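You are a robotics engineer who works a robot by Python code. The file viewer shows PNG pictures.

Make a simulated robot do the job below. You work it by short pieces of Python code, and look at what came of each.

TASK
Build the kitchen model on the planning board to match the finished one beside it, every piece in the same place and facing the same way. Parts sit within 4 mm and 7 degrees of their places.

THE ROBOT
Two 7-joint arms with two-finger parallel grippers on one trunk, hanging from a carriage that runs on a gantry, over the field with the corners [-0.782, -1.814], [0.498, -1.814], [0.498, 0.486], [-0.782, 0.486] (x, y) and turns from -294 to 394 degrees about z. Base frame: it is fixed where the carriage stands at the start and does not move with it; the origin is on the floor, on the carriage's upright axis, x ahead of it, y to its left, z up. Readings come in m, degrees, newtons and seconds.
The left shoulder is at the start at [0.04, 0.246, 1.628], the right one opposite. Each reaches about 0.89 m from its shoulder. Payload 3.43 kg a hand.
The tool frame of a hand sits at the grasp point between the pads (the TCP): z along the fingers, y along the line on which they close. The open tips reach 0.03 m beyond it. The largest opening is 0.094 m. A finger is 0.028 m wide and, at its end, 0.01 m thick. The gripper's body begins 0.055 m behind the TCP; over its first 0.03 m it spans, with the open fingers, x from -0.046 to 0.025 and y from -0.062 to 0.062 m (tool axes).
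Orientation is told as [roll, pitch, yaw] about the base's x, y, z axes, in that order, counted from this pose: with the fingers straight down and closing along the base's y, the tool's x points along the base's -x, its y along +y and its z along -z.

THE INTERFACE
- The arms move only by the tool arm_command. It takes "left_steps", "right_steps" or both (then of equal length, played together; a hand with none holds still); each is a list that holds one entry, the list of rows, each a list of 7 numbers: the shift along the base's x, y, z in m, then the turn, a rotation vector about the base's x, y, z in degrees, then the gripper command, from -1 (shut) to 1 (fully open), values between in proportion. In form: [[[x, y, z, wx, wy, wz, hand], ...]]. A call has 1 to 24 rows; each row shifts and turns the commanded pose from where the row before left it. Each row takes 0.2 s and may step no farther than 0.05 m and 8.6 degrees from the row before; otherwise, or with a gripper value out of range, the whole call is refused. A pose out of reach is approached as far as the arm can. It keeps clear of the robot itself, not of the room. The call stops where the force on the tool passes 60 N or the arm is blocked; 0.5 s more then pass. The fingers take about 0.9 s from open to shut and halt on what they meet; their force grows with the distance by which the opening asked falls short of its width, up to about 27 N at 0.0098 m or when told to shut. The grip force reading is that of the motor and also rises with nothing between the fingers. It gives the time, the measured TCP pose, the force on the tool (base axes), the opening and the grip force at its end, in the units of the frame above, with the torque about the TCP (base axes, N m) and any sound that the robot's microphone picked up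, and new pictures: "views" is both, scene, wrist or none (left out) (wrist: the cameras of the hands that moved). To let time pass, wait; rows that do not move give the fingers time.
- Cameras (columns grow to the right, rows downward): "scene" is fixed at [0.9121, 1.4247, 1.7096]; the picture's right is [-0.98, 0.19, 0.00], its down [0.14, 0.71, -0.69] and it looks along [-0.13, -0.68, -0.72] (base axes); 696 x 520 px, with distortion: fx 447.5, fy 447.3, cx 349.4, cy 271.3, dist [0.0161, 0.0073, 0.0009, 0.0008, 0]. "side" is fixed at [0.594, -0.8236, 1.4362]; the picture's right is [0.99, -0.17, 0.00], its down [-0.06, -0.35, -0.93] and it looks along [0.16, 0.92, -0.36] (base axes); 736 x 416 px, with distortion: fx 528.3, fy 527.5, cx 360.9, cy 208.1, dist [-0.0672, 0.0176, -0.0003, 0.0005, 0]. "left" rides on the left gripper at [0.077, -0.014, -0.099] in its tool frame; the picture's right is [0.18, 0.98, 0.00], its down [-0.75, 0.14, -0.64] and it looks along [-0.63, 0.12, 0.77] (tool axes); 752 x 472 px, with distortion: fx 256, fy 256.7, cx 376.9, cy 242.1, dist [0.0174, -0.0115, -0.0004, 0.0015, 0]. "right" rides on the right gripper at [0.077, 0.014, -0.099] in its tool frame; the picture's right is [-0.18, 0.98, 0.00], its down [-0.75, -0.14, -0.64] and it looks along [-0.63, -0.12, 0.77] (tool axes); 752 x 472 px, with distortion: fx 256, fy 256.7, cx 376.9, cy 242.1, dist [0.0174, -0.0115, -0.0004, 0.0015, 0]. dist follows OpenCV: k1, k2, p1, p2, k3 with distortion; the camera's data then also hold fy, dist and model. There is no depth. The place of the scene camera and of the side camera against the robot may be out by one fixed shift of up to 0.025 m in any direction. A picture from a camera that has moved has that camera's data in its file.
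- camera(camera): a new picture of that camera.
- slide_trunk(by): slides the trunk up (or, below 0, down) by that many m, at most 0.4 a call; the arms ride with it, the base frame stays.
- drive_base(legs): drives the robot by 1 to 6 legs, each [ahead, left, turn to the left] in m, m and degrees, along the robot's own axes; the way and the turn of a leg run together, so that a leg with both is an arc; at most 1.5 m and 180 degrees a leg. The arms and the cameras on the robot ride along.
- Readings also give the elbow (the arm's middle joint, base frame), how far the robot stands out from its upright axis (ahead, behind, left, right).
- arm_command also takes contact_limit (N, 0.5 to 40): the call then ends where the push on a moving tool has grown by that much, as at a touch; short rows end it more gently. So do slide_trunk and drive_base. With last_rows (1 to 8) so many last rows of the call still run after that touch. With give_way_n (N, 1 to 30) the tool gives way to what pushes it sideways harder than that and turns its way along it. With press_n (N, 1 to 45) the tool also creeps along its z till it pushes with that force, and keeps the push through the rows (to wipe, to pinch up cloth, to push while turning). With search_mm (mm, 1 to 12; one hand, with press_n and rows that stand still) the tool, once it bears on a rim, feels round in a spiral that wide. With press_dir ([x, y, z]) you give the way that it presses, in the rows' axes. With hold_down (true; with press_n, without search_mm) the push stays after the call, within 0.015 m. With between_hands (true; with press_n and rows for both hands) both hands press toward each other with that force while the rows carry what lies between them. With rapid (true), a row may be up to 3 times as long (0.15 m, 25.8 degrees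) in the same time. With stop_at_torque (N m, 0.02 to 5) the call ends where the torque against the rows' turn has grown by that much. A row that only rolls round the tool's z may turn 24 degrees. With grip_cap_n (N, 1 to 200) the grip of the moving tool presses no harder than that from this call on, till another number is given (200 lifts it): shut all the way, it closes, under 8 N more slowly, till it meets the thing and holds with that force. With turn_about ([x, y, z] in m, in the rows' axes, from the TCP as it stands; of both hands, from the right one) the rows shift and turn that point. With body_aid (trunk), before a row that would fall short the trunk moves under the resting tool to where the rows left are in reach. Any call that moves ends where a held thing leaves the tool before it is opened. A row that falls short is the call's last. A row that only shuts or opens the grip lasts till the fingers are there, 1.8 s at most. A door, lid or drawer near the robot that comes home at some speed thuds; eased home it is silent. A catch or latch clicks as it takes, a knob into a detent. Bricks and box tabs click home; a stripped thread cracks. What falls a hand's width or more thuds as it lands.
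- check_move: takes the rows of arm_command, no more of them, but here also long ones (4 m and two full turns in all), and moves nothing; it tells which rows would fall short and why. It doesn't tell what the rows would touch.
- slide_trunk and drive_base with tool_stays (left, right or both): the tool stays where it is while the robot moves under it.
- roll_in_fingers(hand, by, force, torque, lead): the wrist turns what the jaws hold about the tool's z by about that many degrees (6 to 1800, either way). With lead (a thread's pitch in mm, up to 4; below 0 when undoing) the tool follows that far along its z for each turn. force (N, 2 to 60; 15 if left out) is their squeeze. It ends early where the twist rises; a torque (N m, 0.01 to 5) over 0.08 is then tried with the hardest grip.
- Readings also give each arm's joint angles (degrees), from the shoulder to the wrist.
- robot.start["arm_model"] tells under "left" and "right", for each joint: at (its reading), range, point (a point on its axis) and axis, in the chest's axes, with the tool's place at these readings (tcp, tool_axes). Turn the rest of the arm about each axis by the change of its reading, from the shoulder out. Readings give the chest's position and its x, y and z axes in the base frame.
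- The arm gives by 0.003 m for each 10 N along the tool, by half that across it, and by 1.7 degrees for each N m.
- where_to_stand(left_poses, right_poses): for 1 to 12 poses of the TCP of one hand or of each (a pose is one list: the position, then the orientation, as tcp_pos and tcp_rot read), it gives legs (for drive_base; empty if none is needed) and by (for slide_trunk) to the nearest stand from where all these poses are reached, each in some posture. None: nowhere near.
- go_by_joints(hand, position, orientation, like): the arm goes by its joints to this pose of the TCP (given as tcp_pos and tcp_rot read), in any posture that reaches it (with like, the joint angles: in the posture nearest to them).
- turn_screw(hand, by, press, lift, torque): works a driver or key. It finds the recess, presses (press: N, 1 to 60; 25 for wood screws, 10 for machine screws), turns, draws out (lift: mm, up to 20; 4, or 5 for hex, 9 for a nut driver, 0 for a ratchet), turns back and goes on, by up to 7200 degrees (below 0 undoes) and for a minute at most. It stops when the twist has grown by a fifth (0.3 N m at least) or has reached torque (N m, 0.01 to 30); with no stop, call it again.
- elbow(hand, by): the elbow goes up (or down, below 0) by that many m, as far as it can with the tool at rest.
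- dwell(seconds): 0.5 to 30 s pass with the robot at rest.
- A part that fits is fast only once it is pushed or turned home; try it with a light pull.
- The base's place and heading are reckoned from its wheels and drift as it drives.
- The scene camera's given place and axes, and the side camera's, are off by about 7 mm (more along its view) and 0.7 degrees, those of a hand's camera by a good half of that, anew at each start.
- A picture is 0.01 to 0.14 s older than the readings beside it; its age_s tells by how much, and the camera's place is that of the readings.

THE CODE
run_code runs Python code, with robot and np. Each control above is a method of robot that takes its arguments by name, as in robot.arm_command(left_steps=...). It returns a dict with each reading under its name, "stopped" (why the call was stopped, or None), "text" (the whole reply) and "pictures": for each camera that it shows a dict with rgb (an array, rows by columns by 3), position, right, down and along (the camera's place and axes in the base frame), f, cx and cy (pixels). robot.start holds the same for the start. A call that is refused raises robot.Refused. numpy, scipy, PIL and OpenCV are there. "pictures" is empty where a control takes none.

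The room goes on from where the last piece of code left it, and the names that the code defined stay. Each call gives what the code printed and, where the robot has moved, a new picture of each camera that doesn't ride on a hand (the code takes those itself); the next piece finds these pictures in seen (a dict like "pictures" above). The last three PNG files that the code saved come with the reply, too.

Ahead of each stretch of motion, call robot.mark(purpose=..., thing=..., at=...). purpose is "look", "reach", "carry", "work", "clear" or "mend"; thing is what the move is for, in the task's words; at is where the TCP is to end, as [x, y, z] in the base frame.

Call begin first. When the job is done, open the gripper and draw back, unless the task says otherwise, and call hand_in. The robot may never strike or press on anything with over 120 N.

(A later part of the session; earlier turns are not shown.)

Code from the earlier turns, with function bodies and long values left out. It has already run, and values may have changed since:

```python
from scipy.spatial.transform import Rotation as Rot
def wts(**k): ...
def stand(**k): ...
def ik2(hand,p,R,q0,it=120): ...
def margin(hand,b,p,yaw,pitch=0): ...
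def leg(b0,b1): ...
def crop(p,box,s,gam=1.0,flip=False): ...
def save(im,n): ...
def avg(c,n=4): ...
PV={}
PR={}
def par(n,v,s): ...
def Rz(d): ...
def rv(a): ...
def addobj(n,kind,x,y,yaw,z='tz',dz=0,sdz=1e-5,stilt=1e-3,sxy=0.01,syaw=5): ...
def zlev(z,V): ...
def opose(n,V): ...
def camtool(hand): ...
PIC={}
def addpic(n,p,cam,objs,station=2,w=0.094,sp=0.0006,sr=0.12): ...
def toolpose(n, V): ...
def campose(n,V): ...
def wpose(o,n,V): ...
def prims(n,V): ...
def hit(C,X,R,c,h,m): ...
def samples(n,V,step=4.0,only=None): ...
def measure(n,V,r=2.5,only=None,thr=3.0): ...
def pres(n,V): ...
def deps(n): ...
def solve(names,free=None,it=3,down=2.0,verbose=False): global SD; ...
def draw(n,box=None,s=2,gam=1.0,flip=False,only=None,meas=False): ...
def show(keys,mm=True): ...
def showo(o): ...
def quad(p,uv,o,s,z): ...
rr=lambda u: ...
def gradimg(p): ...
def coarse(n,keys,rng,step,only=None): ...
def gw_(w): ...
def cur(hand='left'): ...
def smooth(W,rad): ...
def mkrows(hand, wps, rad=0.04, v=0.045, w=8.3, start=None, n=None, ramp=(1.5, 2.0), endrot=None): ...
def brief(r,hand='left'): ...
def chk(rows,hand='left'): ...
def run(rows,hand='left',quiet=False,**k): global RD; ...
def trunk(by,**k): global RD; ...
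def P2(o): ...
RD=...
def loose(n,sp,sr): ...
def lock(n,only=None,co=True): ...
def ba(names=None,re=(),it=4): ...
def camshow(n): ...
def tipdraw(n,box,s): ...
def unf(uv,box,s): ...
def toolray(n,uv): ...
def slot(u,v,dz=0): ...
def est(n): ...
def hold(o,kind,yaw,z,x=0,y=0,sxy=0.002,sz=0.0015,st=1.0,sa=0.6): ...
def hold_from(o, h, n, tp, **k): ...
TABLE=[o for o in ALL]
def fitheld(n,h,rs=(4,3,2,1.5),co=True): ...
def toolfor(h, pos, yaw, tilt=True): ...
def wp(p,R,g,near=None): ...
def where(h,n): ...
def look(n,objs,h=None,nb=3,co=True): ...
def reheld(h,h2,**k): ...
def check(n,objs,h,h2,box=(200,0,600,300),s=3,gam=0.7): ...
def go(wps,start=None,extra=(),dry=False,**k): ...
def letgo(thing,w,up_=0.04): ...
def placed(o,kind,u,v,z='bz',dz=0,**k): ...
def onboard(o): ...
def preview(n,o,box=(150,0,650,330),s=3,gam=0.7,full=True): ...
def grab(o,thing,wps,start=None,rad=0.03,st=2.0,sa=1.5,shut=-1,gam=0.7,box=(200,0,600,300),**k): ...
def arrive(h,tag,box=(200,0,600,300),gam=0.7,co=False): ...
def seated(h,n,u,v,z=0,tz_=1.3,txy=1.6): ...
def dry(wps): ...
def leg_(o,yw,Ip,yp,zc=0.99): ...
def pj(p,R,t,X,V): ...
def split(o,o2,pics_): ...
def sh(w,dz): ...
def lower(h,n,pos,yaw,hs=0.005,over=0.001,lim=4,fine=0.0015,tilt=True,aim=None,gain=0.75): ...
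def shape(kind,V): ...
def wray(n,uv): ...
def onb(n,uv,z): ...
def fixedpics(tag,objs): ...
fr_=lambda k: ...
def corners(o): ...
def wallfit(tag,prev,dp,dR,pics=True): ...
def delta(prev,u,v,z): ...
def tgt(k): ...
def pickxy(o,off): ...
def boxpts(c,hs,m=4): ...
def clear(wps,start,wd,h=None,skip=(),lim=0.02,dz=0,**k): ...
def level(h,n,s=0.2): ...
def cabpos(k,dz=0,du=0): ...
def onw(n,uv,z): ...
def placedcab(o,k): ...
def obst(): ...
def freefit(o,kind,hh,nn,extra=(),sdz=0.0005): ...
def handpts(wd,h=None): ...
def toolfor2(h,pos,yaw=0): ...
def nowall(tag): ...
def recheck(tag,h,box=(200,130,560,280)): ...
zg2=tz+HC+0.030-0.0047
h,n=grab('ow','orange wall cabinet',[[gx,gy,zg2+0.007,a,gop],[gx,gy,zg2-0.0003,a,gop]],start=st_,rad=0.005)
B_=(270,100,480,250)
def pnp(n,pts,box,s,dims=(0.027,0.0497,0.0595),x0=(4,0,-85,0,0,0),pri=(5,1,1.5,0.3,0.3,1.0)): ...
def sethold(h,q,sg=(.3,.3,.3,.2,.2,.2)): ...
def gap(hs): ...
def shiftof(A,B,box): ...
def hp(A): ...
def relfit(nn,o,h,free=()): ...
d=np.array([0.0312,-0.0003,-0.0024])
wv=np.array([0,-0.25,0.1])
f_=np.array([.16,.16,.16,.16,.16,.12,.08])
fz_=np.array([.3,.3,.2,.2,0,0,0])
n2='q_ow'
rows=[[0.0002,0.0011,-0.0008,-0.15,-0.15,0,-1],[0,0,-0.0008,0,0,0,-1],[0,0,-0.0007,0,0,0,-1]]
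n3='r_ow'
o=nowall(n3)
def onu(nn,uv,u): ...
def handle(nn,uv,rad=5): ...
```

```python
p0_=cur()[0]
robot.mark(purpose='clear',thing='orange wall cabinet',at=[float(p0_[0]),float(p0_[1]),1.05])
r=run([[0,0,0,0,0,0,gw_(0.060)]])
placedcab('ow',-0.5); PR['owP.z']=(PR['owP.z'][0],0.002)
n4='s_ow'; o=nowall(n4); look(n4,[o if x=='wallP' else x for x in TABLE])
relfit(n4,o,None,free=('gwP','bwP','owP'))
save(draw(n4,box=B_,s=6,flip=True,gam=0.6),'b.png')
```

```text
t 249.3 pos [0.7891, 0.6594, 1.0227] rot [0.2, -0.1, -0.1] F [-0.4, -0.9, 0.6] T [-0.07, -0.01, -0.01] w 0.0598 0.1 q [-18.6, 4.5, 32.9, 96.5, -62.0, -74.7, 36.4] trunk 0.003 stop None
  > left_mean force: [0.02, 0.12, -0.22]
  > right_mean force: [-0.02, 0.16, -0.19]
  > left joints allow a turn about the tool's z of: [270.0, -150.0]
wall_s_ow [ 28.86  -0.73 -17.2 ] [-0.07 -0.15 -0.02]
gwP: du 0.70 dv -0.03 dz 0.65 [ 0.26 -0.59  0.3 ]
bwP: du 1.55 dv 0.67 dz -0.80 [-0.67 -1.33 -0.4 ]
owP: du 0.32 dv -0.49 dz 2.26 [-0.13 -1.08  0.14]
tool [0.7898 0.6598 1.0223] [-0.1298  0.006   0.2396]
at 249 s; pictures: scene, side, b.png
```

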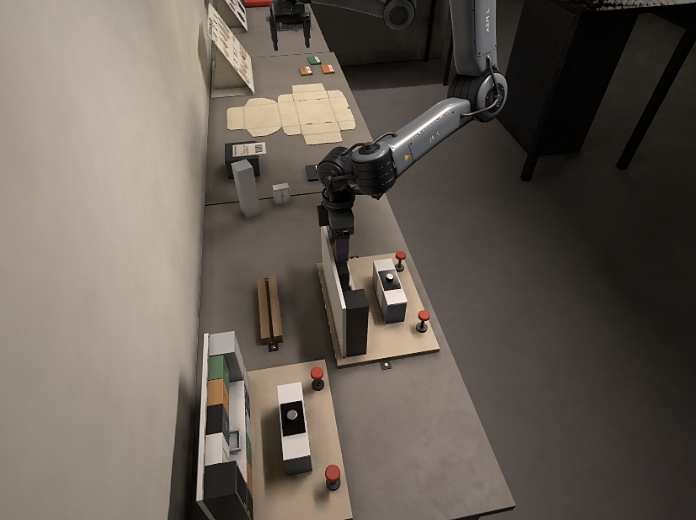

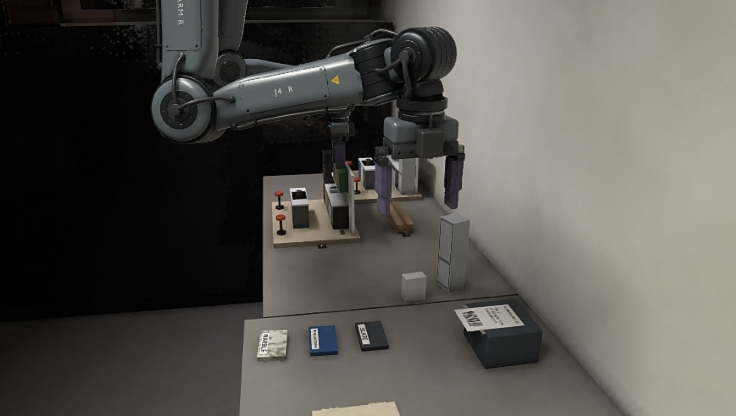

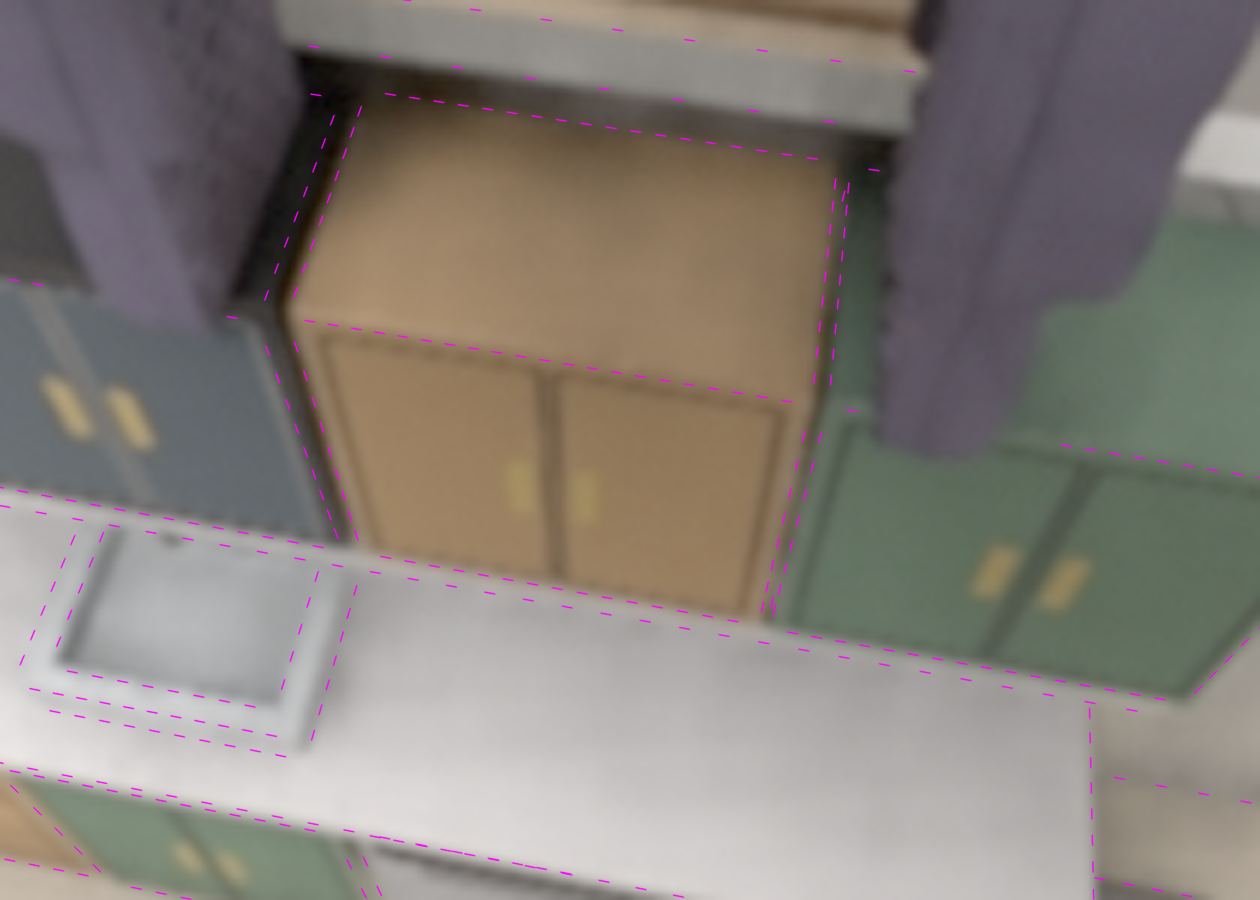

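```python
for name,pts in(('bw',[(68,408),(130,418)]),('ow',[(520,487),(584,498)]),('gw',[(995,572),(1064,585)])):
    X2=[onu(n4,unf(p_,B_,6),-0.0022) for p_ in pts]; print(name,np.mean(X2,0))
for name,p_ in(('bw top front',(240,313)),('ow top front l',(310,313)),('ow top front r',(790,398)),('gw top front',(860,405)),('ow back',(600,125))): print(name,onb(n4,unf(p_,B_,6),0.1752))
for o_,k in(('gwP',-1.5),('owP',-.5),('bwP',.5)):
    c=cabpos(k,0,0.0004); PV[o_+'.x']=c[0]; PV[o_+'.y']=c[1]; PV[o_+'.z']=c[2]-slot(0,0,0)[2]
    for s_ in('rx','ry','a'): PV[f'{o_}.{s_}']=0
a=PV['ww.a']; gx,gy=pickxy('ww',0.0040); print(a,gx,gy)
p0_=cur()[0]; gop=gw_(0.066)
for dz in(0.06,0.09,0.12):
    print(dz,end=' '); dry([[p0_[0],p0_[1],1.05,0],[0.82,0.45,1.05,-35],[gx,gy+0.01,zg2+0.02+dz+0.03,a],[gx,gy,zg2+0.02+dz,a],[gx,gy,zg2+dz,a]])
print(RD['left_elbow'])
```

```text
bw [ -2.2    25.055 144.88 ]
ow [ -2.2   -26.525 144.305]
gw [ -2.2   -78.04  143.525]
bw top front [ -3.2    2.81 175.2 ]
ow top front l [ -2.03  -3.69 175.2 ]
ow top front r [ -2.72 -49.55 175.2 ]
gw top front [ -2.27 -55.93 175.2 ]
ow back [ 24.88 -26.77 175.2 ]
-82.82991686376114 0.8982439785632814 0.19424241822108063
0.06 5 every row is in reach
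0.09 5 every row is in reach
0.12 5 every row is in reach
[0.4844, 0.5721, 1.2948]
at 249 s; pictures: scene, side
```

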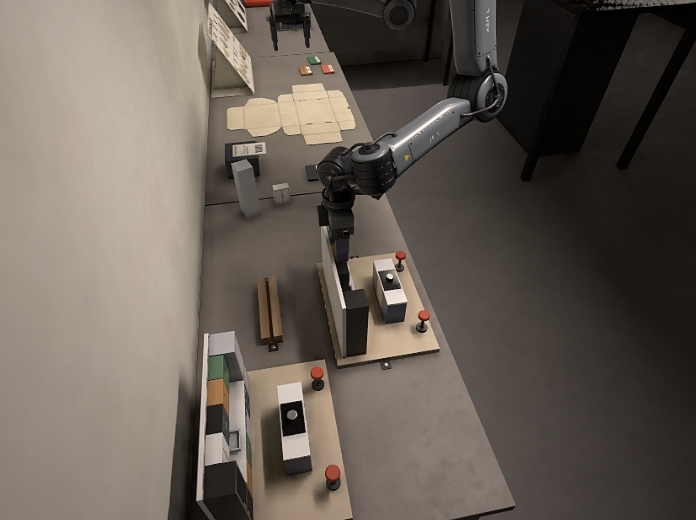

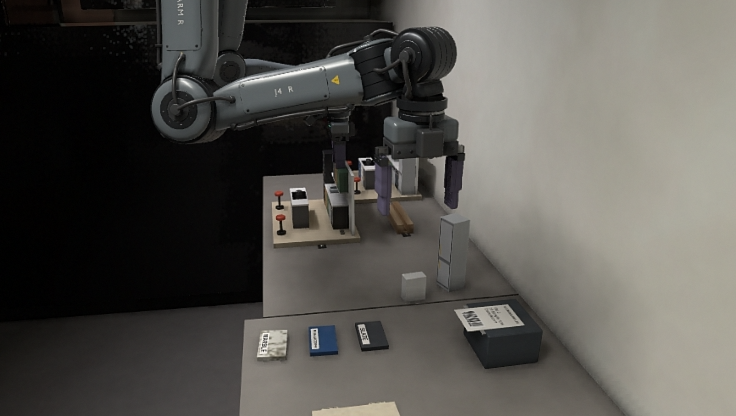

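```python
dzT=0.08
w_=[[p0_[0]-0.012,p0_[1]-0.006,1.047,0,gw_(0.060)],[0.79,0.46,1.047,-35,gop],[gx-0.008,gy+0.02,zg2+0.018+dzT+0.015,a,gop],[gx,gy,zg2+0.018+dzT,a,gop]]
clear(w_,None,0.064,rad=0.02,lim=0.03)
out=mkrows('left',w_,rad=0.02); rows=out[0] if isinstance(out,tuple) else out
t_=chk(rows)['text']; print(t_); assert 'every row' in t_
clear([[gx,gy,zg2,a,gop]],(np.array([gx,gy,zg2+0.1]),Rot.from_euler('z',a,degrees=True)),0.066,lim=0.04)
robot.mark(purpose='reach',thing='white wall cabinet',at=[float(gx),float(gy),float(zg2)])
r=go(w_,rad=0.02)
trunk(-dzT)
n='a_ww'; look(n,TABLE)
for r_ in(3,2,1.5):
    measure(n,PV,r_); solve([n],free=lambda k:k.split('.')[0] in['ww'],down=1.5)
showo('ww'); print(est(n)[0],est(n)[1].as_euler('ZYX',degrees=True))
save(draw(n,box=(0,0,752,472),s=2,flip=True,gam=0.9),'a.png')
save(draw(n,box=B_,s=6,flip=True,gam=1.0),'b.png')
```

```text
14 rows; tips-gwP 4.0@0, tips-bwP 4.2@0, tips-wallP 6.4@0, tips-owP 7.1@0, fing-wallP 17.0@0, fing-gwP 22.9@0, fing-bwP 23.1@0, fing-owP 23.5@0
every row is in reach
4 rows; tips-ww 8.1@3, fing-ww 15.5@3, body-fr 29.4@2, fing-fr 37.2@0
t 252.6 pos [0.8987, 0.195, 0.9831] rot [-0.4, 0.2, -82.8] F [1.5, 0.2, 0.3] T [0.05, -0.01, 0.0] w 0.0658 0.0 q [27.0, -6.2, -49.7, 46.2, -40.1, -63.4, 7.9] trunk 0.003 stop None
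  > left joints allow a turn about the tool's z of: [260.0, -60.0]
t 254.1 pos [0.8971, 0.1963, 0.9039] rot [-0.4, 0.2, -82.8] F [-0.4, -0.6, 0.6] T [-0.03, 0.0, 0.03] w 0.0658 0.1 q [27.1, -6.1, -50.3, 45.8, -40.2, -62.8, 8.4] trunk 0.083 stop None
ww.x=897.76±0.08 ww.y=190.12±0.06 ww.a=-82.97±0.27
[0.8966 0.1953 0.904 ] [-82.5634   0.2838  -0.478 ]
at 254 s; pictures: scene, side, a.png, b.png
```

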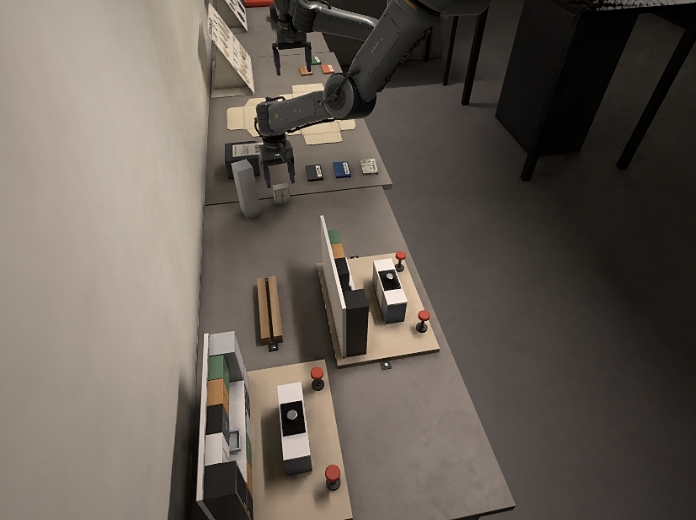

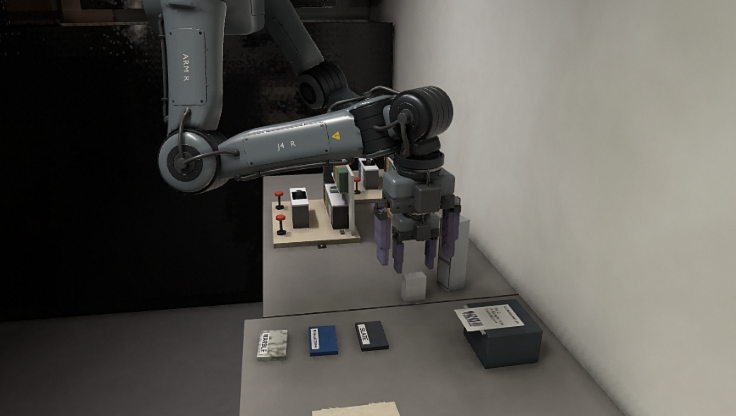

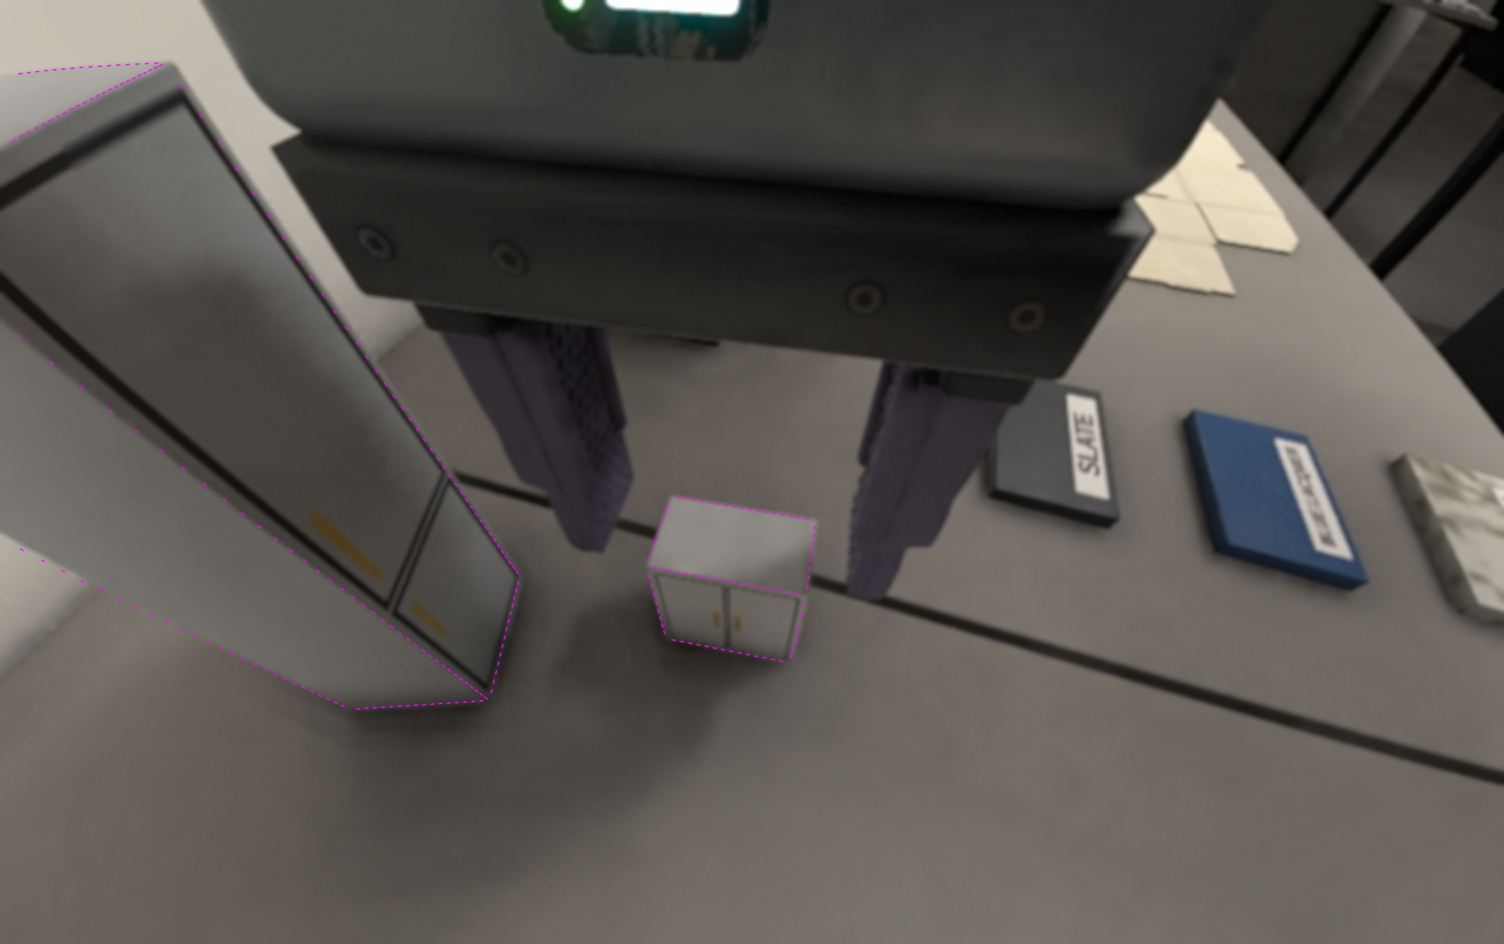

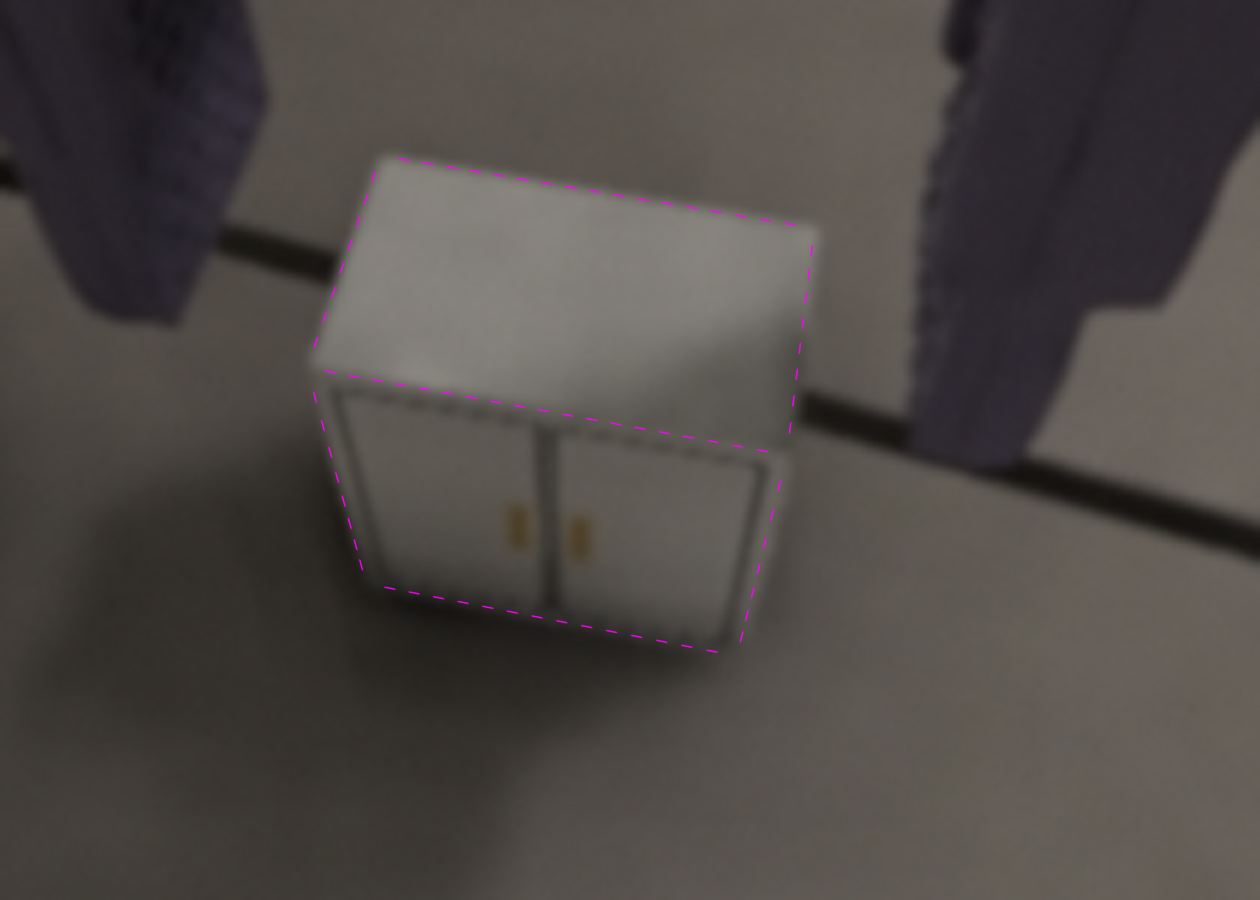

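```python
pe,Re=est(n); a=PV['ww.a']; gx,gy=pickxy('ww',0.0040)
h,n=grab('ww','white wall cabinet',[[gx,gy,zg2+0.006,a,gop],[gx,gy,zg2-0.0008,a,gop]],start=(pe,Re),rad=0.005)
h0=h; print(est(n)[0],est(n)[1].as_euler('ZYX',degrees=True))
level(h,n,0.12)
save(draw(n,box=B_,s=6,flip=True,gam=0.8),'b.png')
```

```text
t 256.1 pos [0.8992, 0.1946, 0.8846] rot [0.3, -0.4, -83.2] F [0.3, 0.4, 0.4] T [-0.02, 0.01, 0.01] w 0.0488 27.1 q [28.2, -7.3, -53.3, 40.5, -35.6, -57.9, 5.5] trunk 0.083 stop None
  > left joints allow a turn about the tool's z of: [260.0, -50.0]
wwH17.x=2.13±0.18 wwH17.y=-0.56±0.23 wwH17.z=-79.90±0.34 wwH17.a=0.52±0.27 wwH17.rx=0.30±0.28 wwH17.ry=-1.08±0.15
[0.8933 0.1947 0.883 ] [-83.1576  -0.432    0.3914]
wwH17.x=2.78±0.13 wwH17.y=-0.08±0.21 wwH17.z=-82.26±0.21 wwH17.a=0.65±0.28 wwH17.rx=-0.07±0.28 wwH17.ry=0.46±0.10
at 256 s; pictures: scene, side, b.png
```

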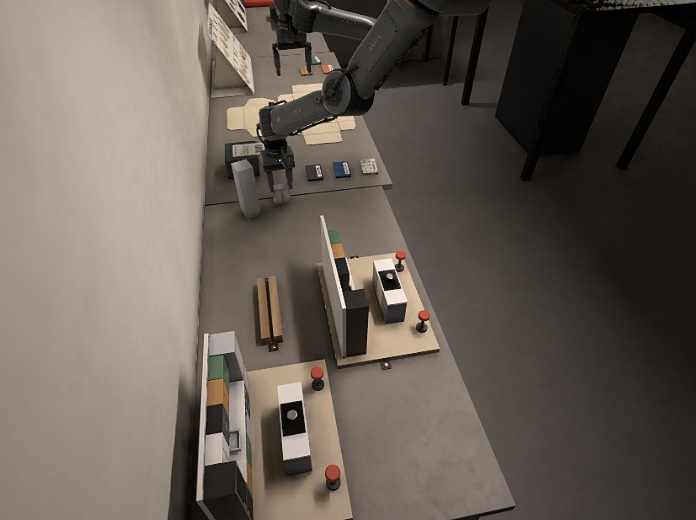

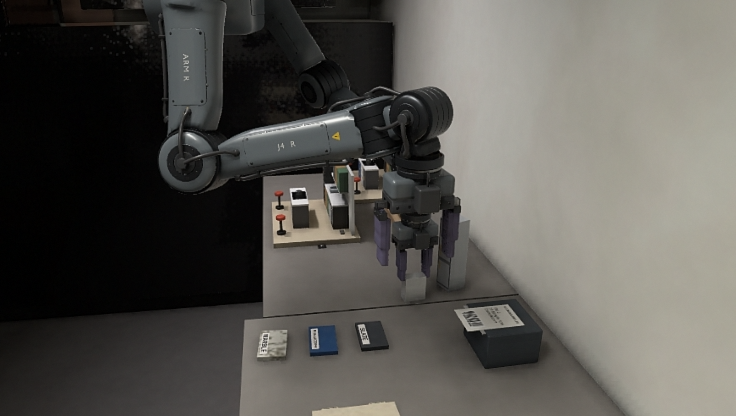

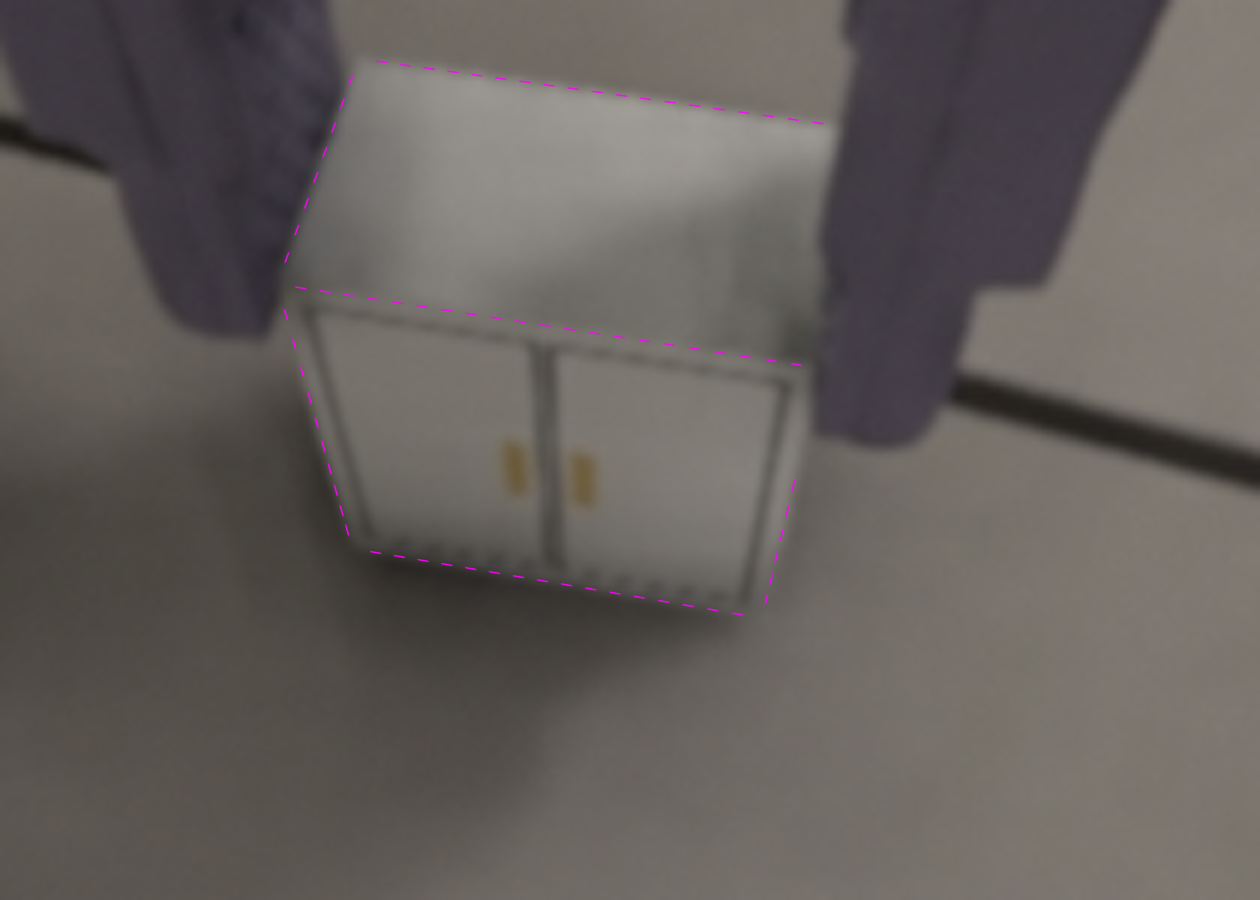

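```python
P_={(1,1,1):(358,60),(1,-1,1):(842,128),(-1,1,1):(283,284),(-1,-1,1):(818,369),(-1,1,0):(353,546),(-1,-1,0):(763,613)}
q=pnp(n,P_,B_,6); q=pnp(n,P_,B_,6,pri=(5,1,.7,.3,.3,.3),x0=(4,0,-83.9,0,0,0.4))
sethold(h,q,sg=(.15,.1,.2,.1,.1,.1)); gww=n
save(draw(n,box=B_,s=6,flip=True,gam=0.8),'b.png')
p1,R1=toolfor(h,cabpos(1.5,0.0110,-0.034)+[0,-0.004,0],0); print(p1,R1.as_euler('ZYX',degrees=True))
pc,Rc=cur(); st_=(pc+[0,0,0.08],Rc)
w_=[[pc[0]-0.02,pc[1]+0.04,pc[2]+0.11,a+8,-1],[0.765,0.43,p1[2]+0.004,-22,-1],[0.745,0.62,p1[2]+0.003,0,-1],wp([p1[0]-0.007,p1[1]-0.025,p1[2]+0.002],R1,-1,0),wp(p1,R1,-1,0)]
clear(w_,st_,0.049,h,rad=0.035,lim=0.03,v=0.04)
out=mkrows('left',w_,start=st_,rad=0.035,v=0.04); rows=out[0] if isinstance(out,tuple) else out
print(len(rows),chk(rows)['text'])
```

```text
x y z a rx ry [  3.69  -0.24 -84.6    0.43  -0.19   0.38] +- [0.27 0.17 0.41 0.19 0.17 0.24] rms px 0.25
x y z a rx ry [  3.58  -0.26 -84.4    0.42  -0.2    0.38] +- [0.24 0.16 0.36 0.19 0.17 0.19] rms px 0.25
[0.7562 0.7583 1.0277] [-0.4242 -0.3787  0.1958]
18 rows; tips-paP 3.9@17, held-paP 6.4@17, held-bwP 7.3@17, held-gwP 10.5@11, tips-bwP 12.5@17, held-shelf 12.9@17, held-tap 13.8@17, tips-gwP 14.4@11, held-owP 14.9@15, held-studs 15.7@17, tips-owP 19.7@15, fing-paP 22.9@17, fing-bwP 27.3@17, tips-wallP 28.5@10, held-wallP 29.1@10, fing-gwP 29.6@11
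18 every row is in reach
at 256 s; pictures: scene, side, b.png
```

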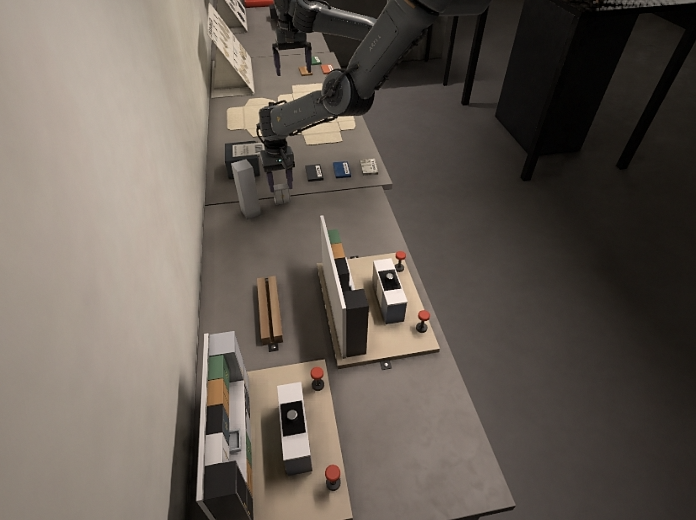

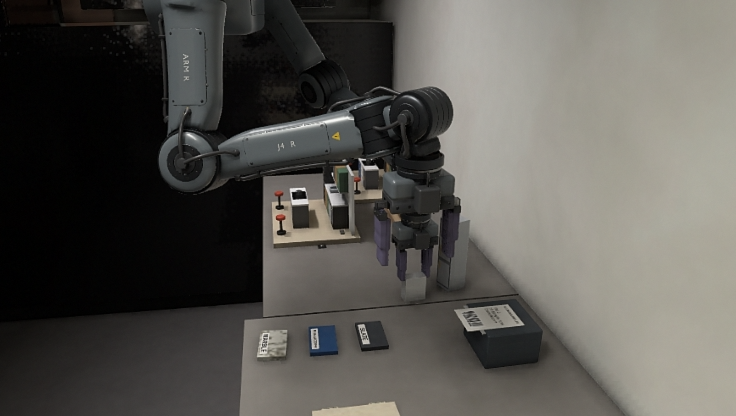

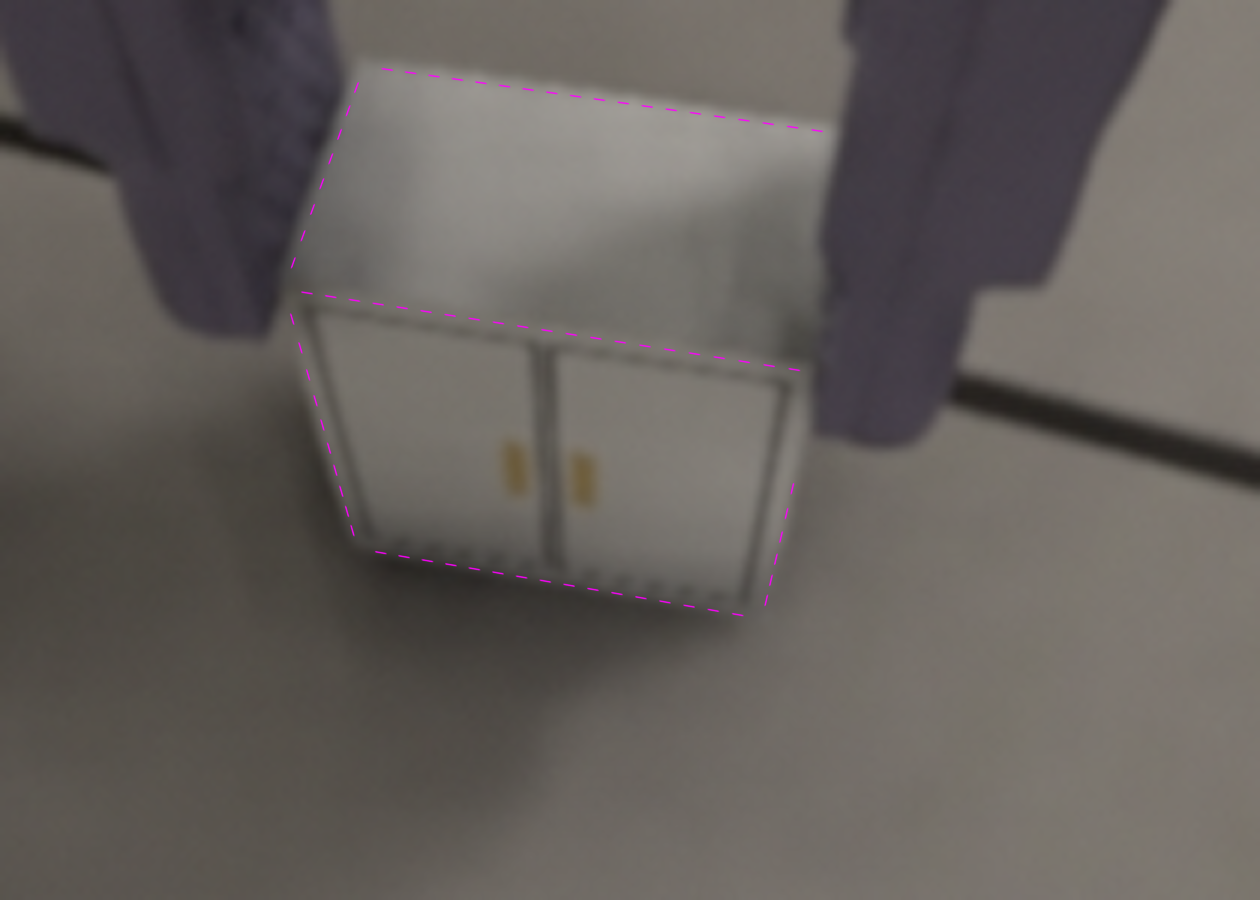

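```python
sethold(h,[4.1,-0.15,-84.3,0.25,-0.1,0.35],sg=(.15,.1,.2,.1,.1,.1))
p1,R1=toolfor(h,cabpos(1.5,0.0115,-0.034)+[0,-0.0035,0],0)
w_=[[pc[0]-0.02,pc[1]+0.04,pc[2]+0.11,a+8,-1],[0.755,0.43,p1[2]+0.004,-22,-1],[0.738,0.60,p1[2]+0.003,0,-1],wp([p1[0]-0.008,p1[1]-0.025,p1[2]+0.002],R1,-1,0),wp(p1,R1,-1,0)]
clear(w_,st_,0.049,h,rad=0.035,lim=0.02,v=0.04)
out=mkrows('left',w_,start=st_,rad=0.035,v=0.04); rows=out[0] if isinstance(out,tuple) else out
t_=chk(rows)['text']; assert 'every row' in t_
robot.mark(purpose='carry',thing='white wall cabinet',at=[float(x) for x in toolfor(h,cabpos(1.5,0.008),0)[0]])
trunk(0.08)
r=go(w_,rad=0.035,v=0.04)
n='p_ww'; o=nowall(n); look(n,[o if x=='wallP' else x for x in TABLE],h)
relfit(n,o,h,free=('bwP','paP','owP'))
save(draw(n,box=(130,60,620,330),s=3,flip=True,gam=0.8),'a.png')
save(draw(n,box=B_,s=6,flip=True,gam=0.8),'b.png')
```

```text
18 rows; tips-paP 4.3@17, held-paP 5.9@17, held-bwP 7.3@17, tips-bwP 13.0@17, held-shelf 13.3@17, held-tap 14.4@17, held-studs 15.9@17, held-owP 16.7@15, held-gwP 19.2@11
t 257.6 pos [0.8982, 0.1956, 0.9638] rot [0.3, -0.3, -83.2] F [-0.8, 0.2, -0.4] T [0.01, 0.02, -0.01] w 0.0488 26.5 q [28.2, -7.2, -53.4, 40.7, -36.0, -57.9, 5.9] trunk 0.003 stop None
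t 261.6 pos [0.7549, 0.7569, 1.0279] rot [0.0, -0.3, -0.1] F [0.3, -0.5, 0.4] T [0.0, 0.01, 0.02] w 0.0488 26.1 q [-20.5, 14.0, 41.7, 89.7, -73.3, -65.1, 39.9] trunk 0.003 stop None
  > left joints allow a turn about the tool's z of: [260.0, -360.0]
wall_p_ww [ 28.06  -0.79 -17.13] [ 0.17  0.04 -0.04]
bwP: du 1.25 dv -1.62 dz 0.72 [ 0.27  0.01 -0.1 ]
paP [  0.12 127.27   0.  ] [0.99 0.   0.  ]
owP: du 1.14 dv -0.33 dz 1.09 [-0.86 -0.96 -0.73]
wwH17: du -32.76 dv -4.85 dz 12.34 [-0.05  0.34 -0.07]
held on board (array([-22.5821,  70.9683, 127.7503]), array([ 0.1201,  0.3837, -0.105 ]))
tool [0.7565 0.7578 1.0286] [-0.1077  0.0332 -0.0067]
at 262 s; pictures: scene, side, a.png, b.png
```

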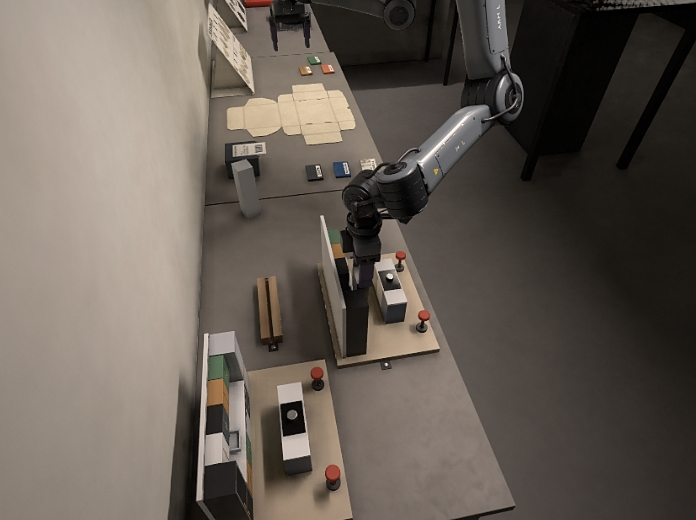

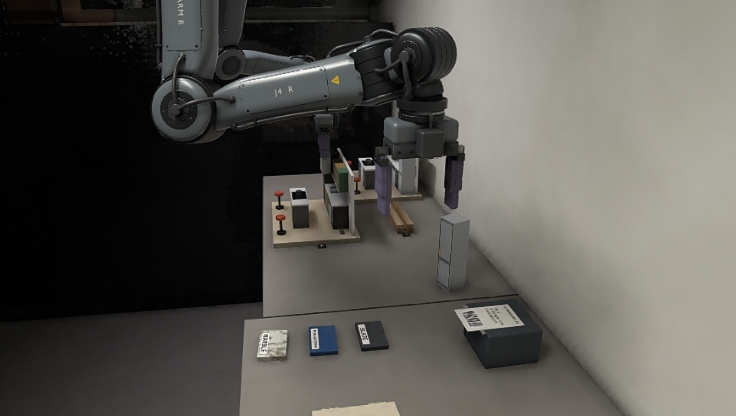

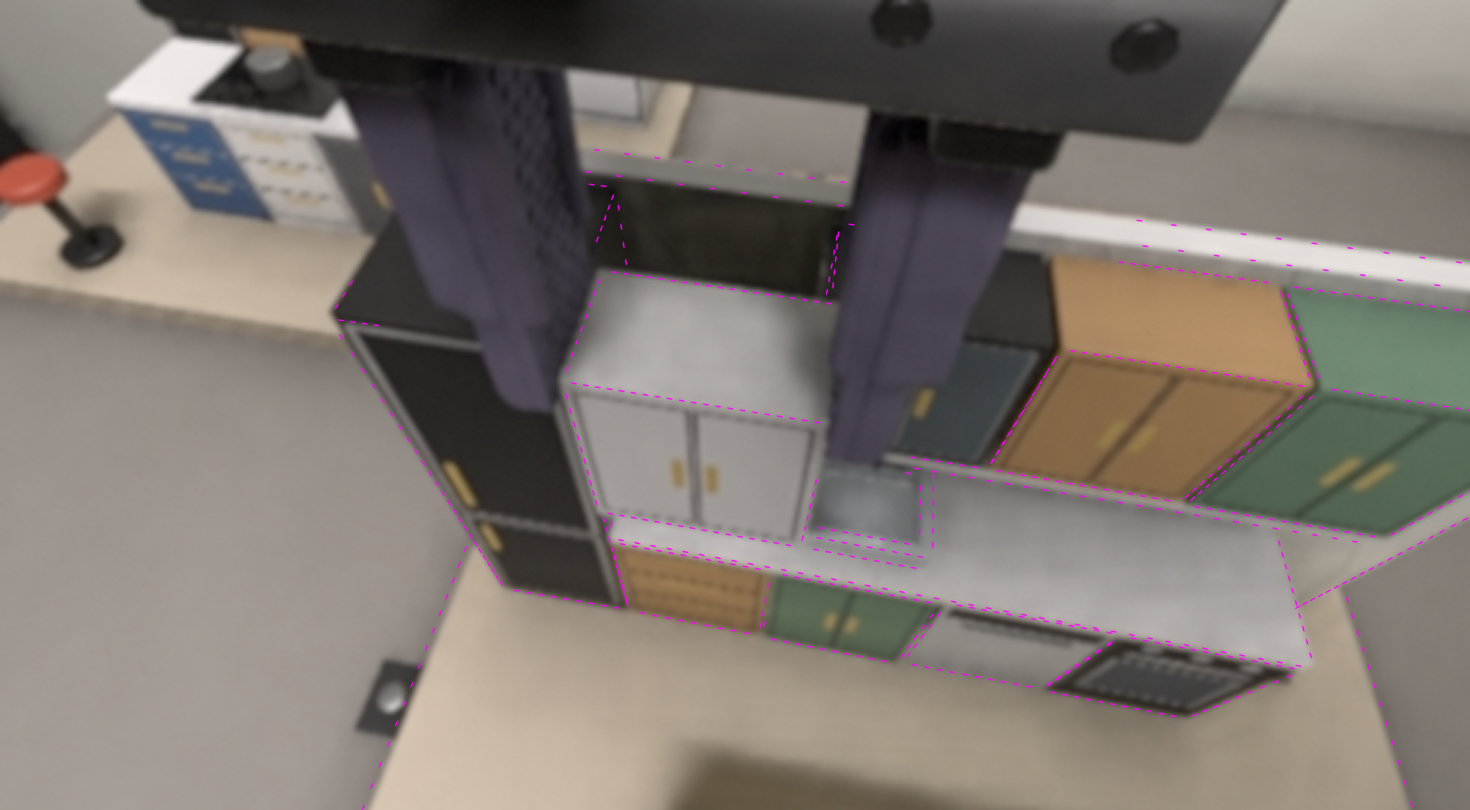

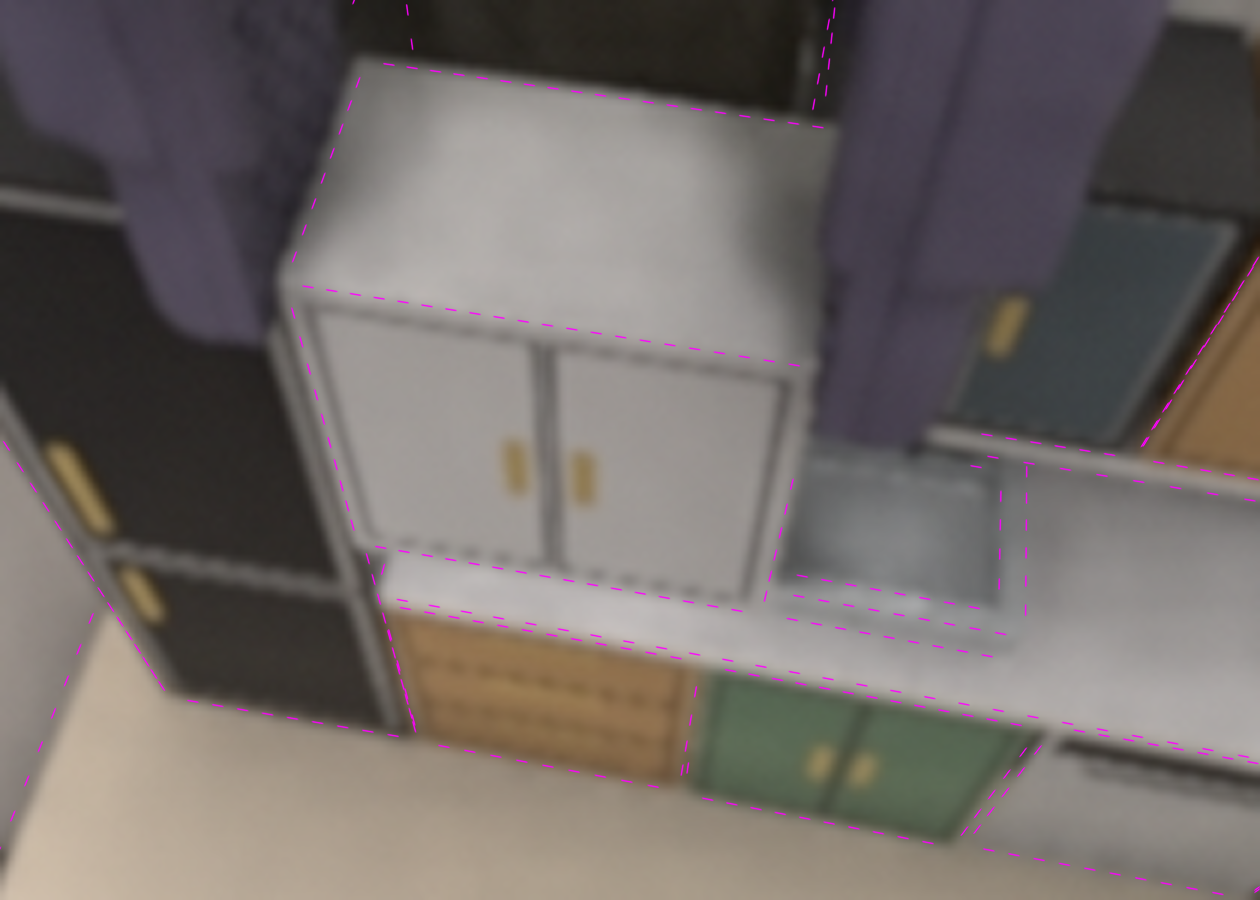

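```python
for o_,k in(('gwP',-1.5),('owP',-.5),('bwP',.5)):
    c=cabpos(k,0,0.0006); PV[o_+'.x']=c[0]; PV[o_+'.y']=c[1]+0.0002; PV[o_+'.z']=c[2]-slot(0,0,0)[2]
    for s_ in('rx','ry','a'): PV[f'{o_}.{s_}']=0
PV['paP.x'],PV['paP.y']=slot(0,0.1277,0)[:2]; PV['paP.a']=0
xs=[0.0005,0.002,0.003,0.005,0.005,0.005,0.005,0.0045,0.003]; ys=[0.0032,0.0017,0,0,0,0,0,0,0]; zs_=[-0.0008,-0.0008,-0.0006,0,0,0,0,0,0]
rows=[[xs[i],ys[i],zs_[i],0,-0.12 if i<2 else 0,0,-1] for i in range(9)]
r=run(rows,contact_limit=2.5)
n2='q_ww'; o=nowall(n2); look(n2,[o if x=='wallP' else x for x in TABLE],h)
relfit(n2,o,h,free=())
save(draw(n2,box=(130,60,620,330),s=3,flip=True,gam=0.8),'a.png')
save(draw(n2,box=B_,s=6,flip=True,gam=0.7),'b.png')
```

```text
t 263.9 pos [0.7901, 0.7622, 1.0276] rot [0.1, -0.3, -0.1] F [0.3, 0.0, -0.7] T [0.01, -0.02, 0.0] w 0.0488 26.8 q [-15.6, 16.4, 39.5, 84.8, -71.9, -66.3, 39.5] trunk 0.003 stop None
  > left joints allow a turn about the tool's z of: [260.0, -360.0]
wall_q_ww [ 28.96  -0.48 -17.03] [ 0.16 -0.13 -0.  ]
wwH17: du 0.98 dv -0.23 dz 9.39 [0.12 0.54 0.  ]
held on board (array([ 11.6194,  75.9152, 124.8689]), array([ 0.2836,  0.4014, -0.0024]))
tool [0.7907 0.7626 1.0258] [0.0552 0.0514 0.0959]
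at 264 s; pictures: scene, side, a.png, b.png
```

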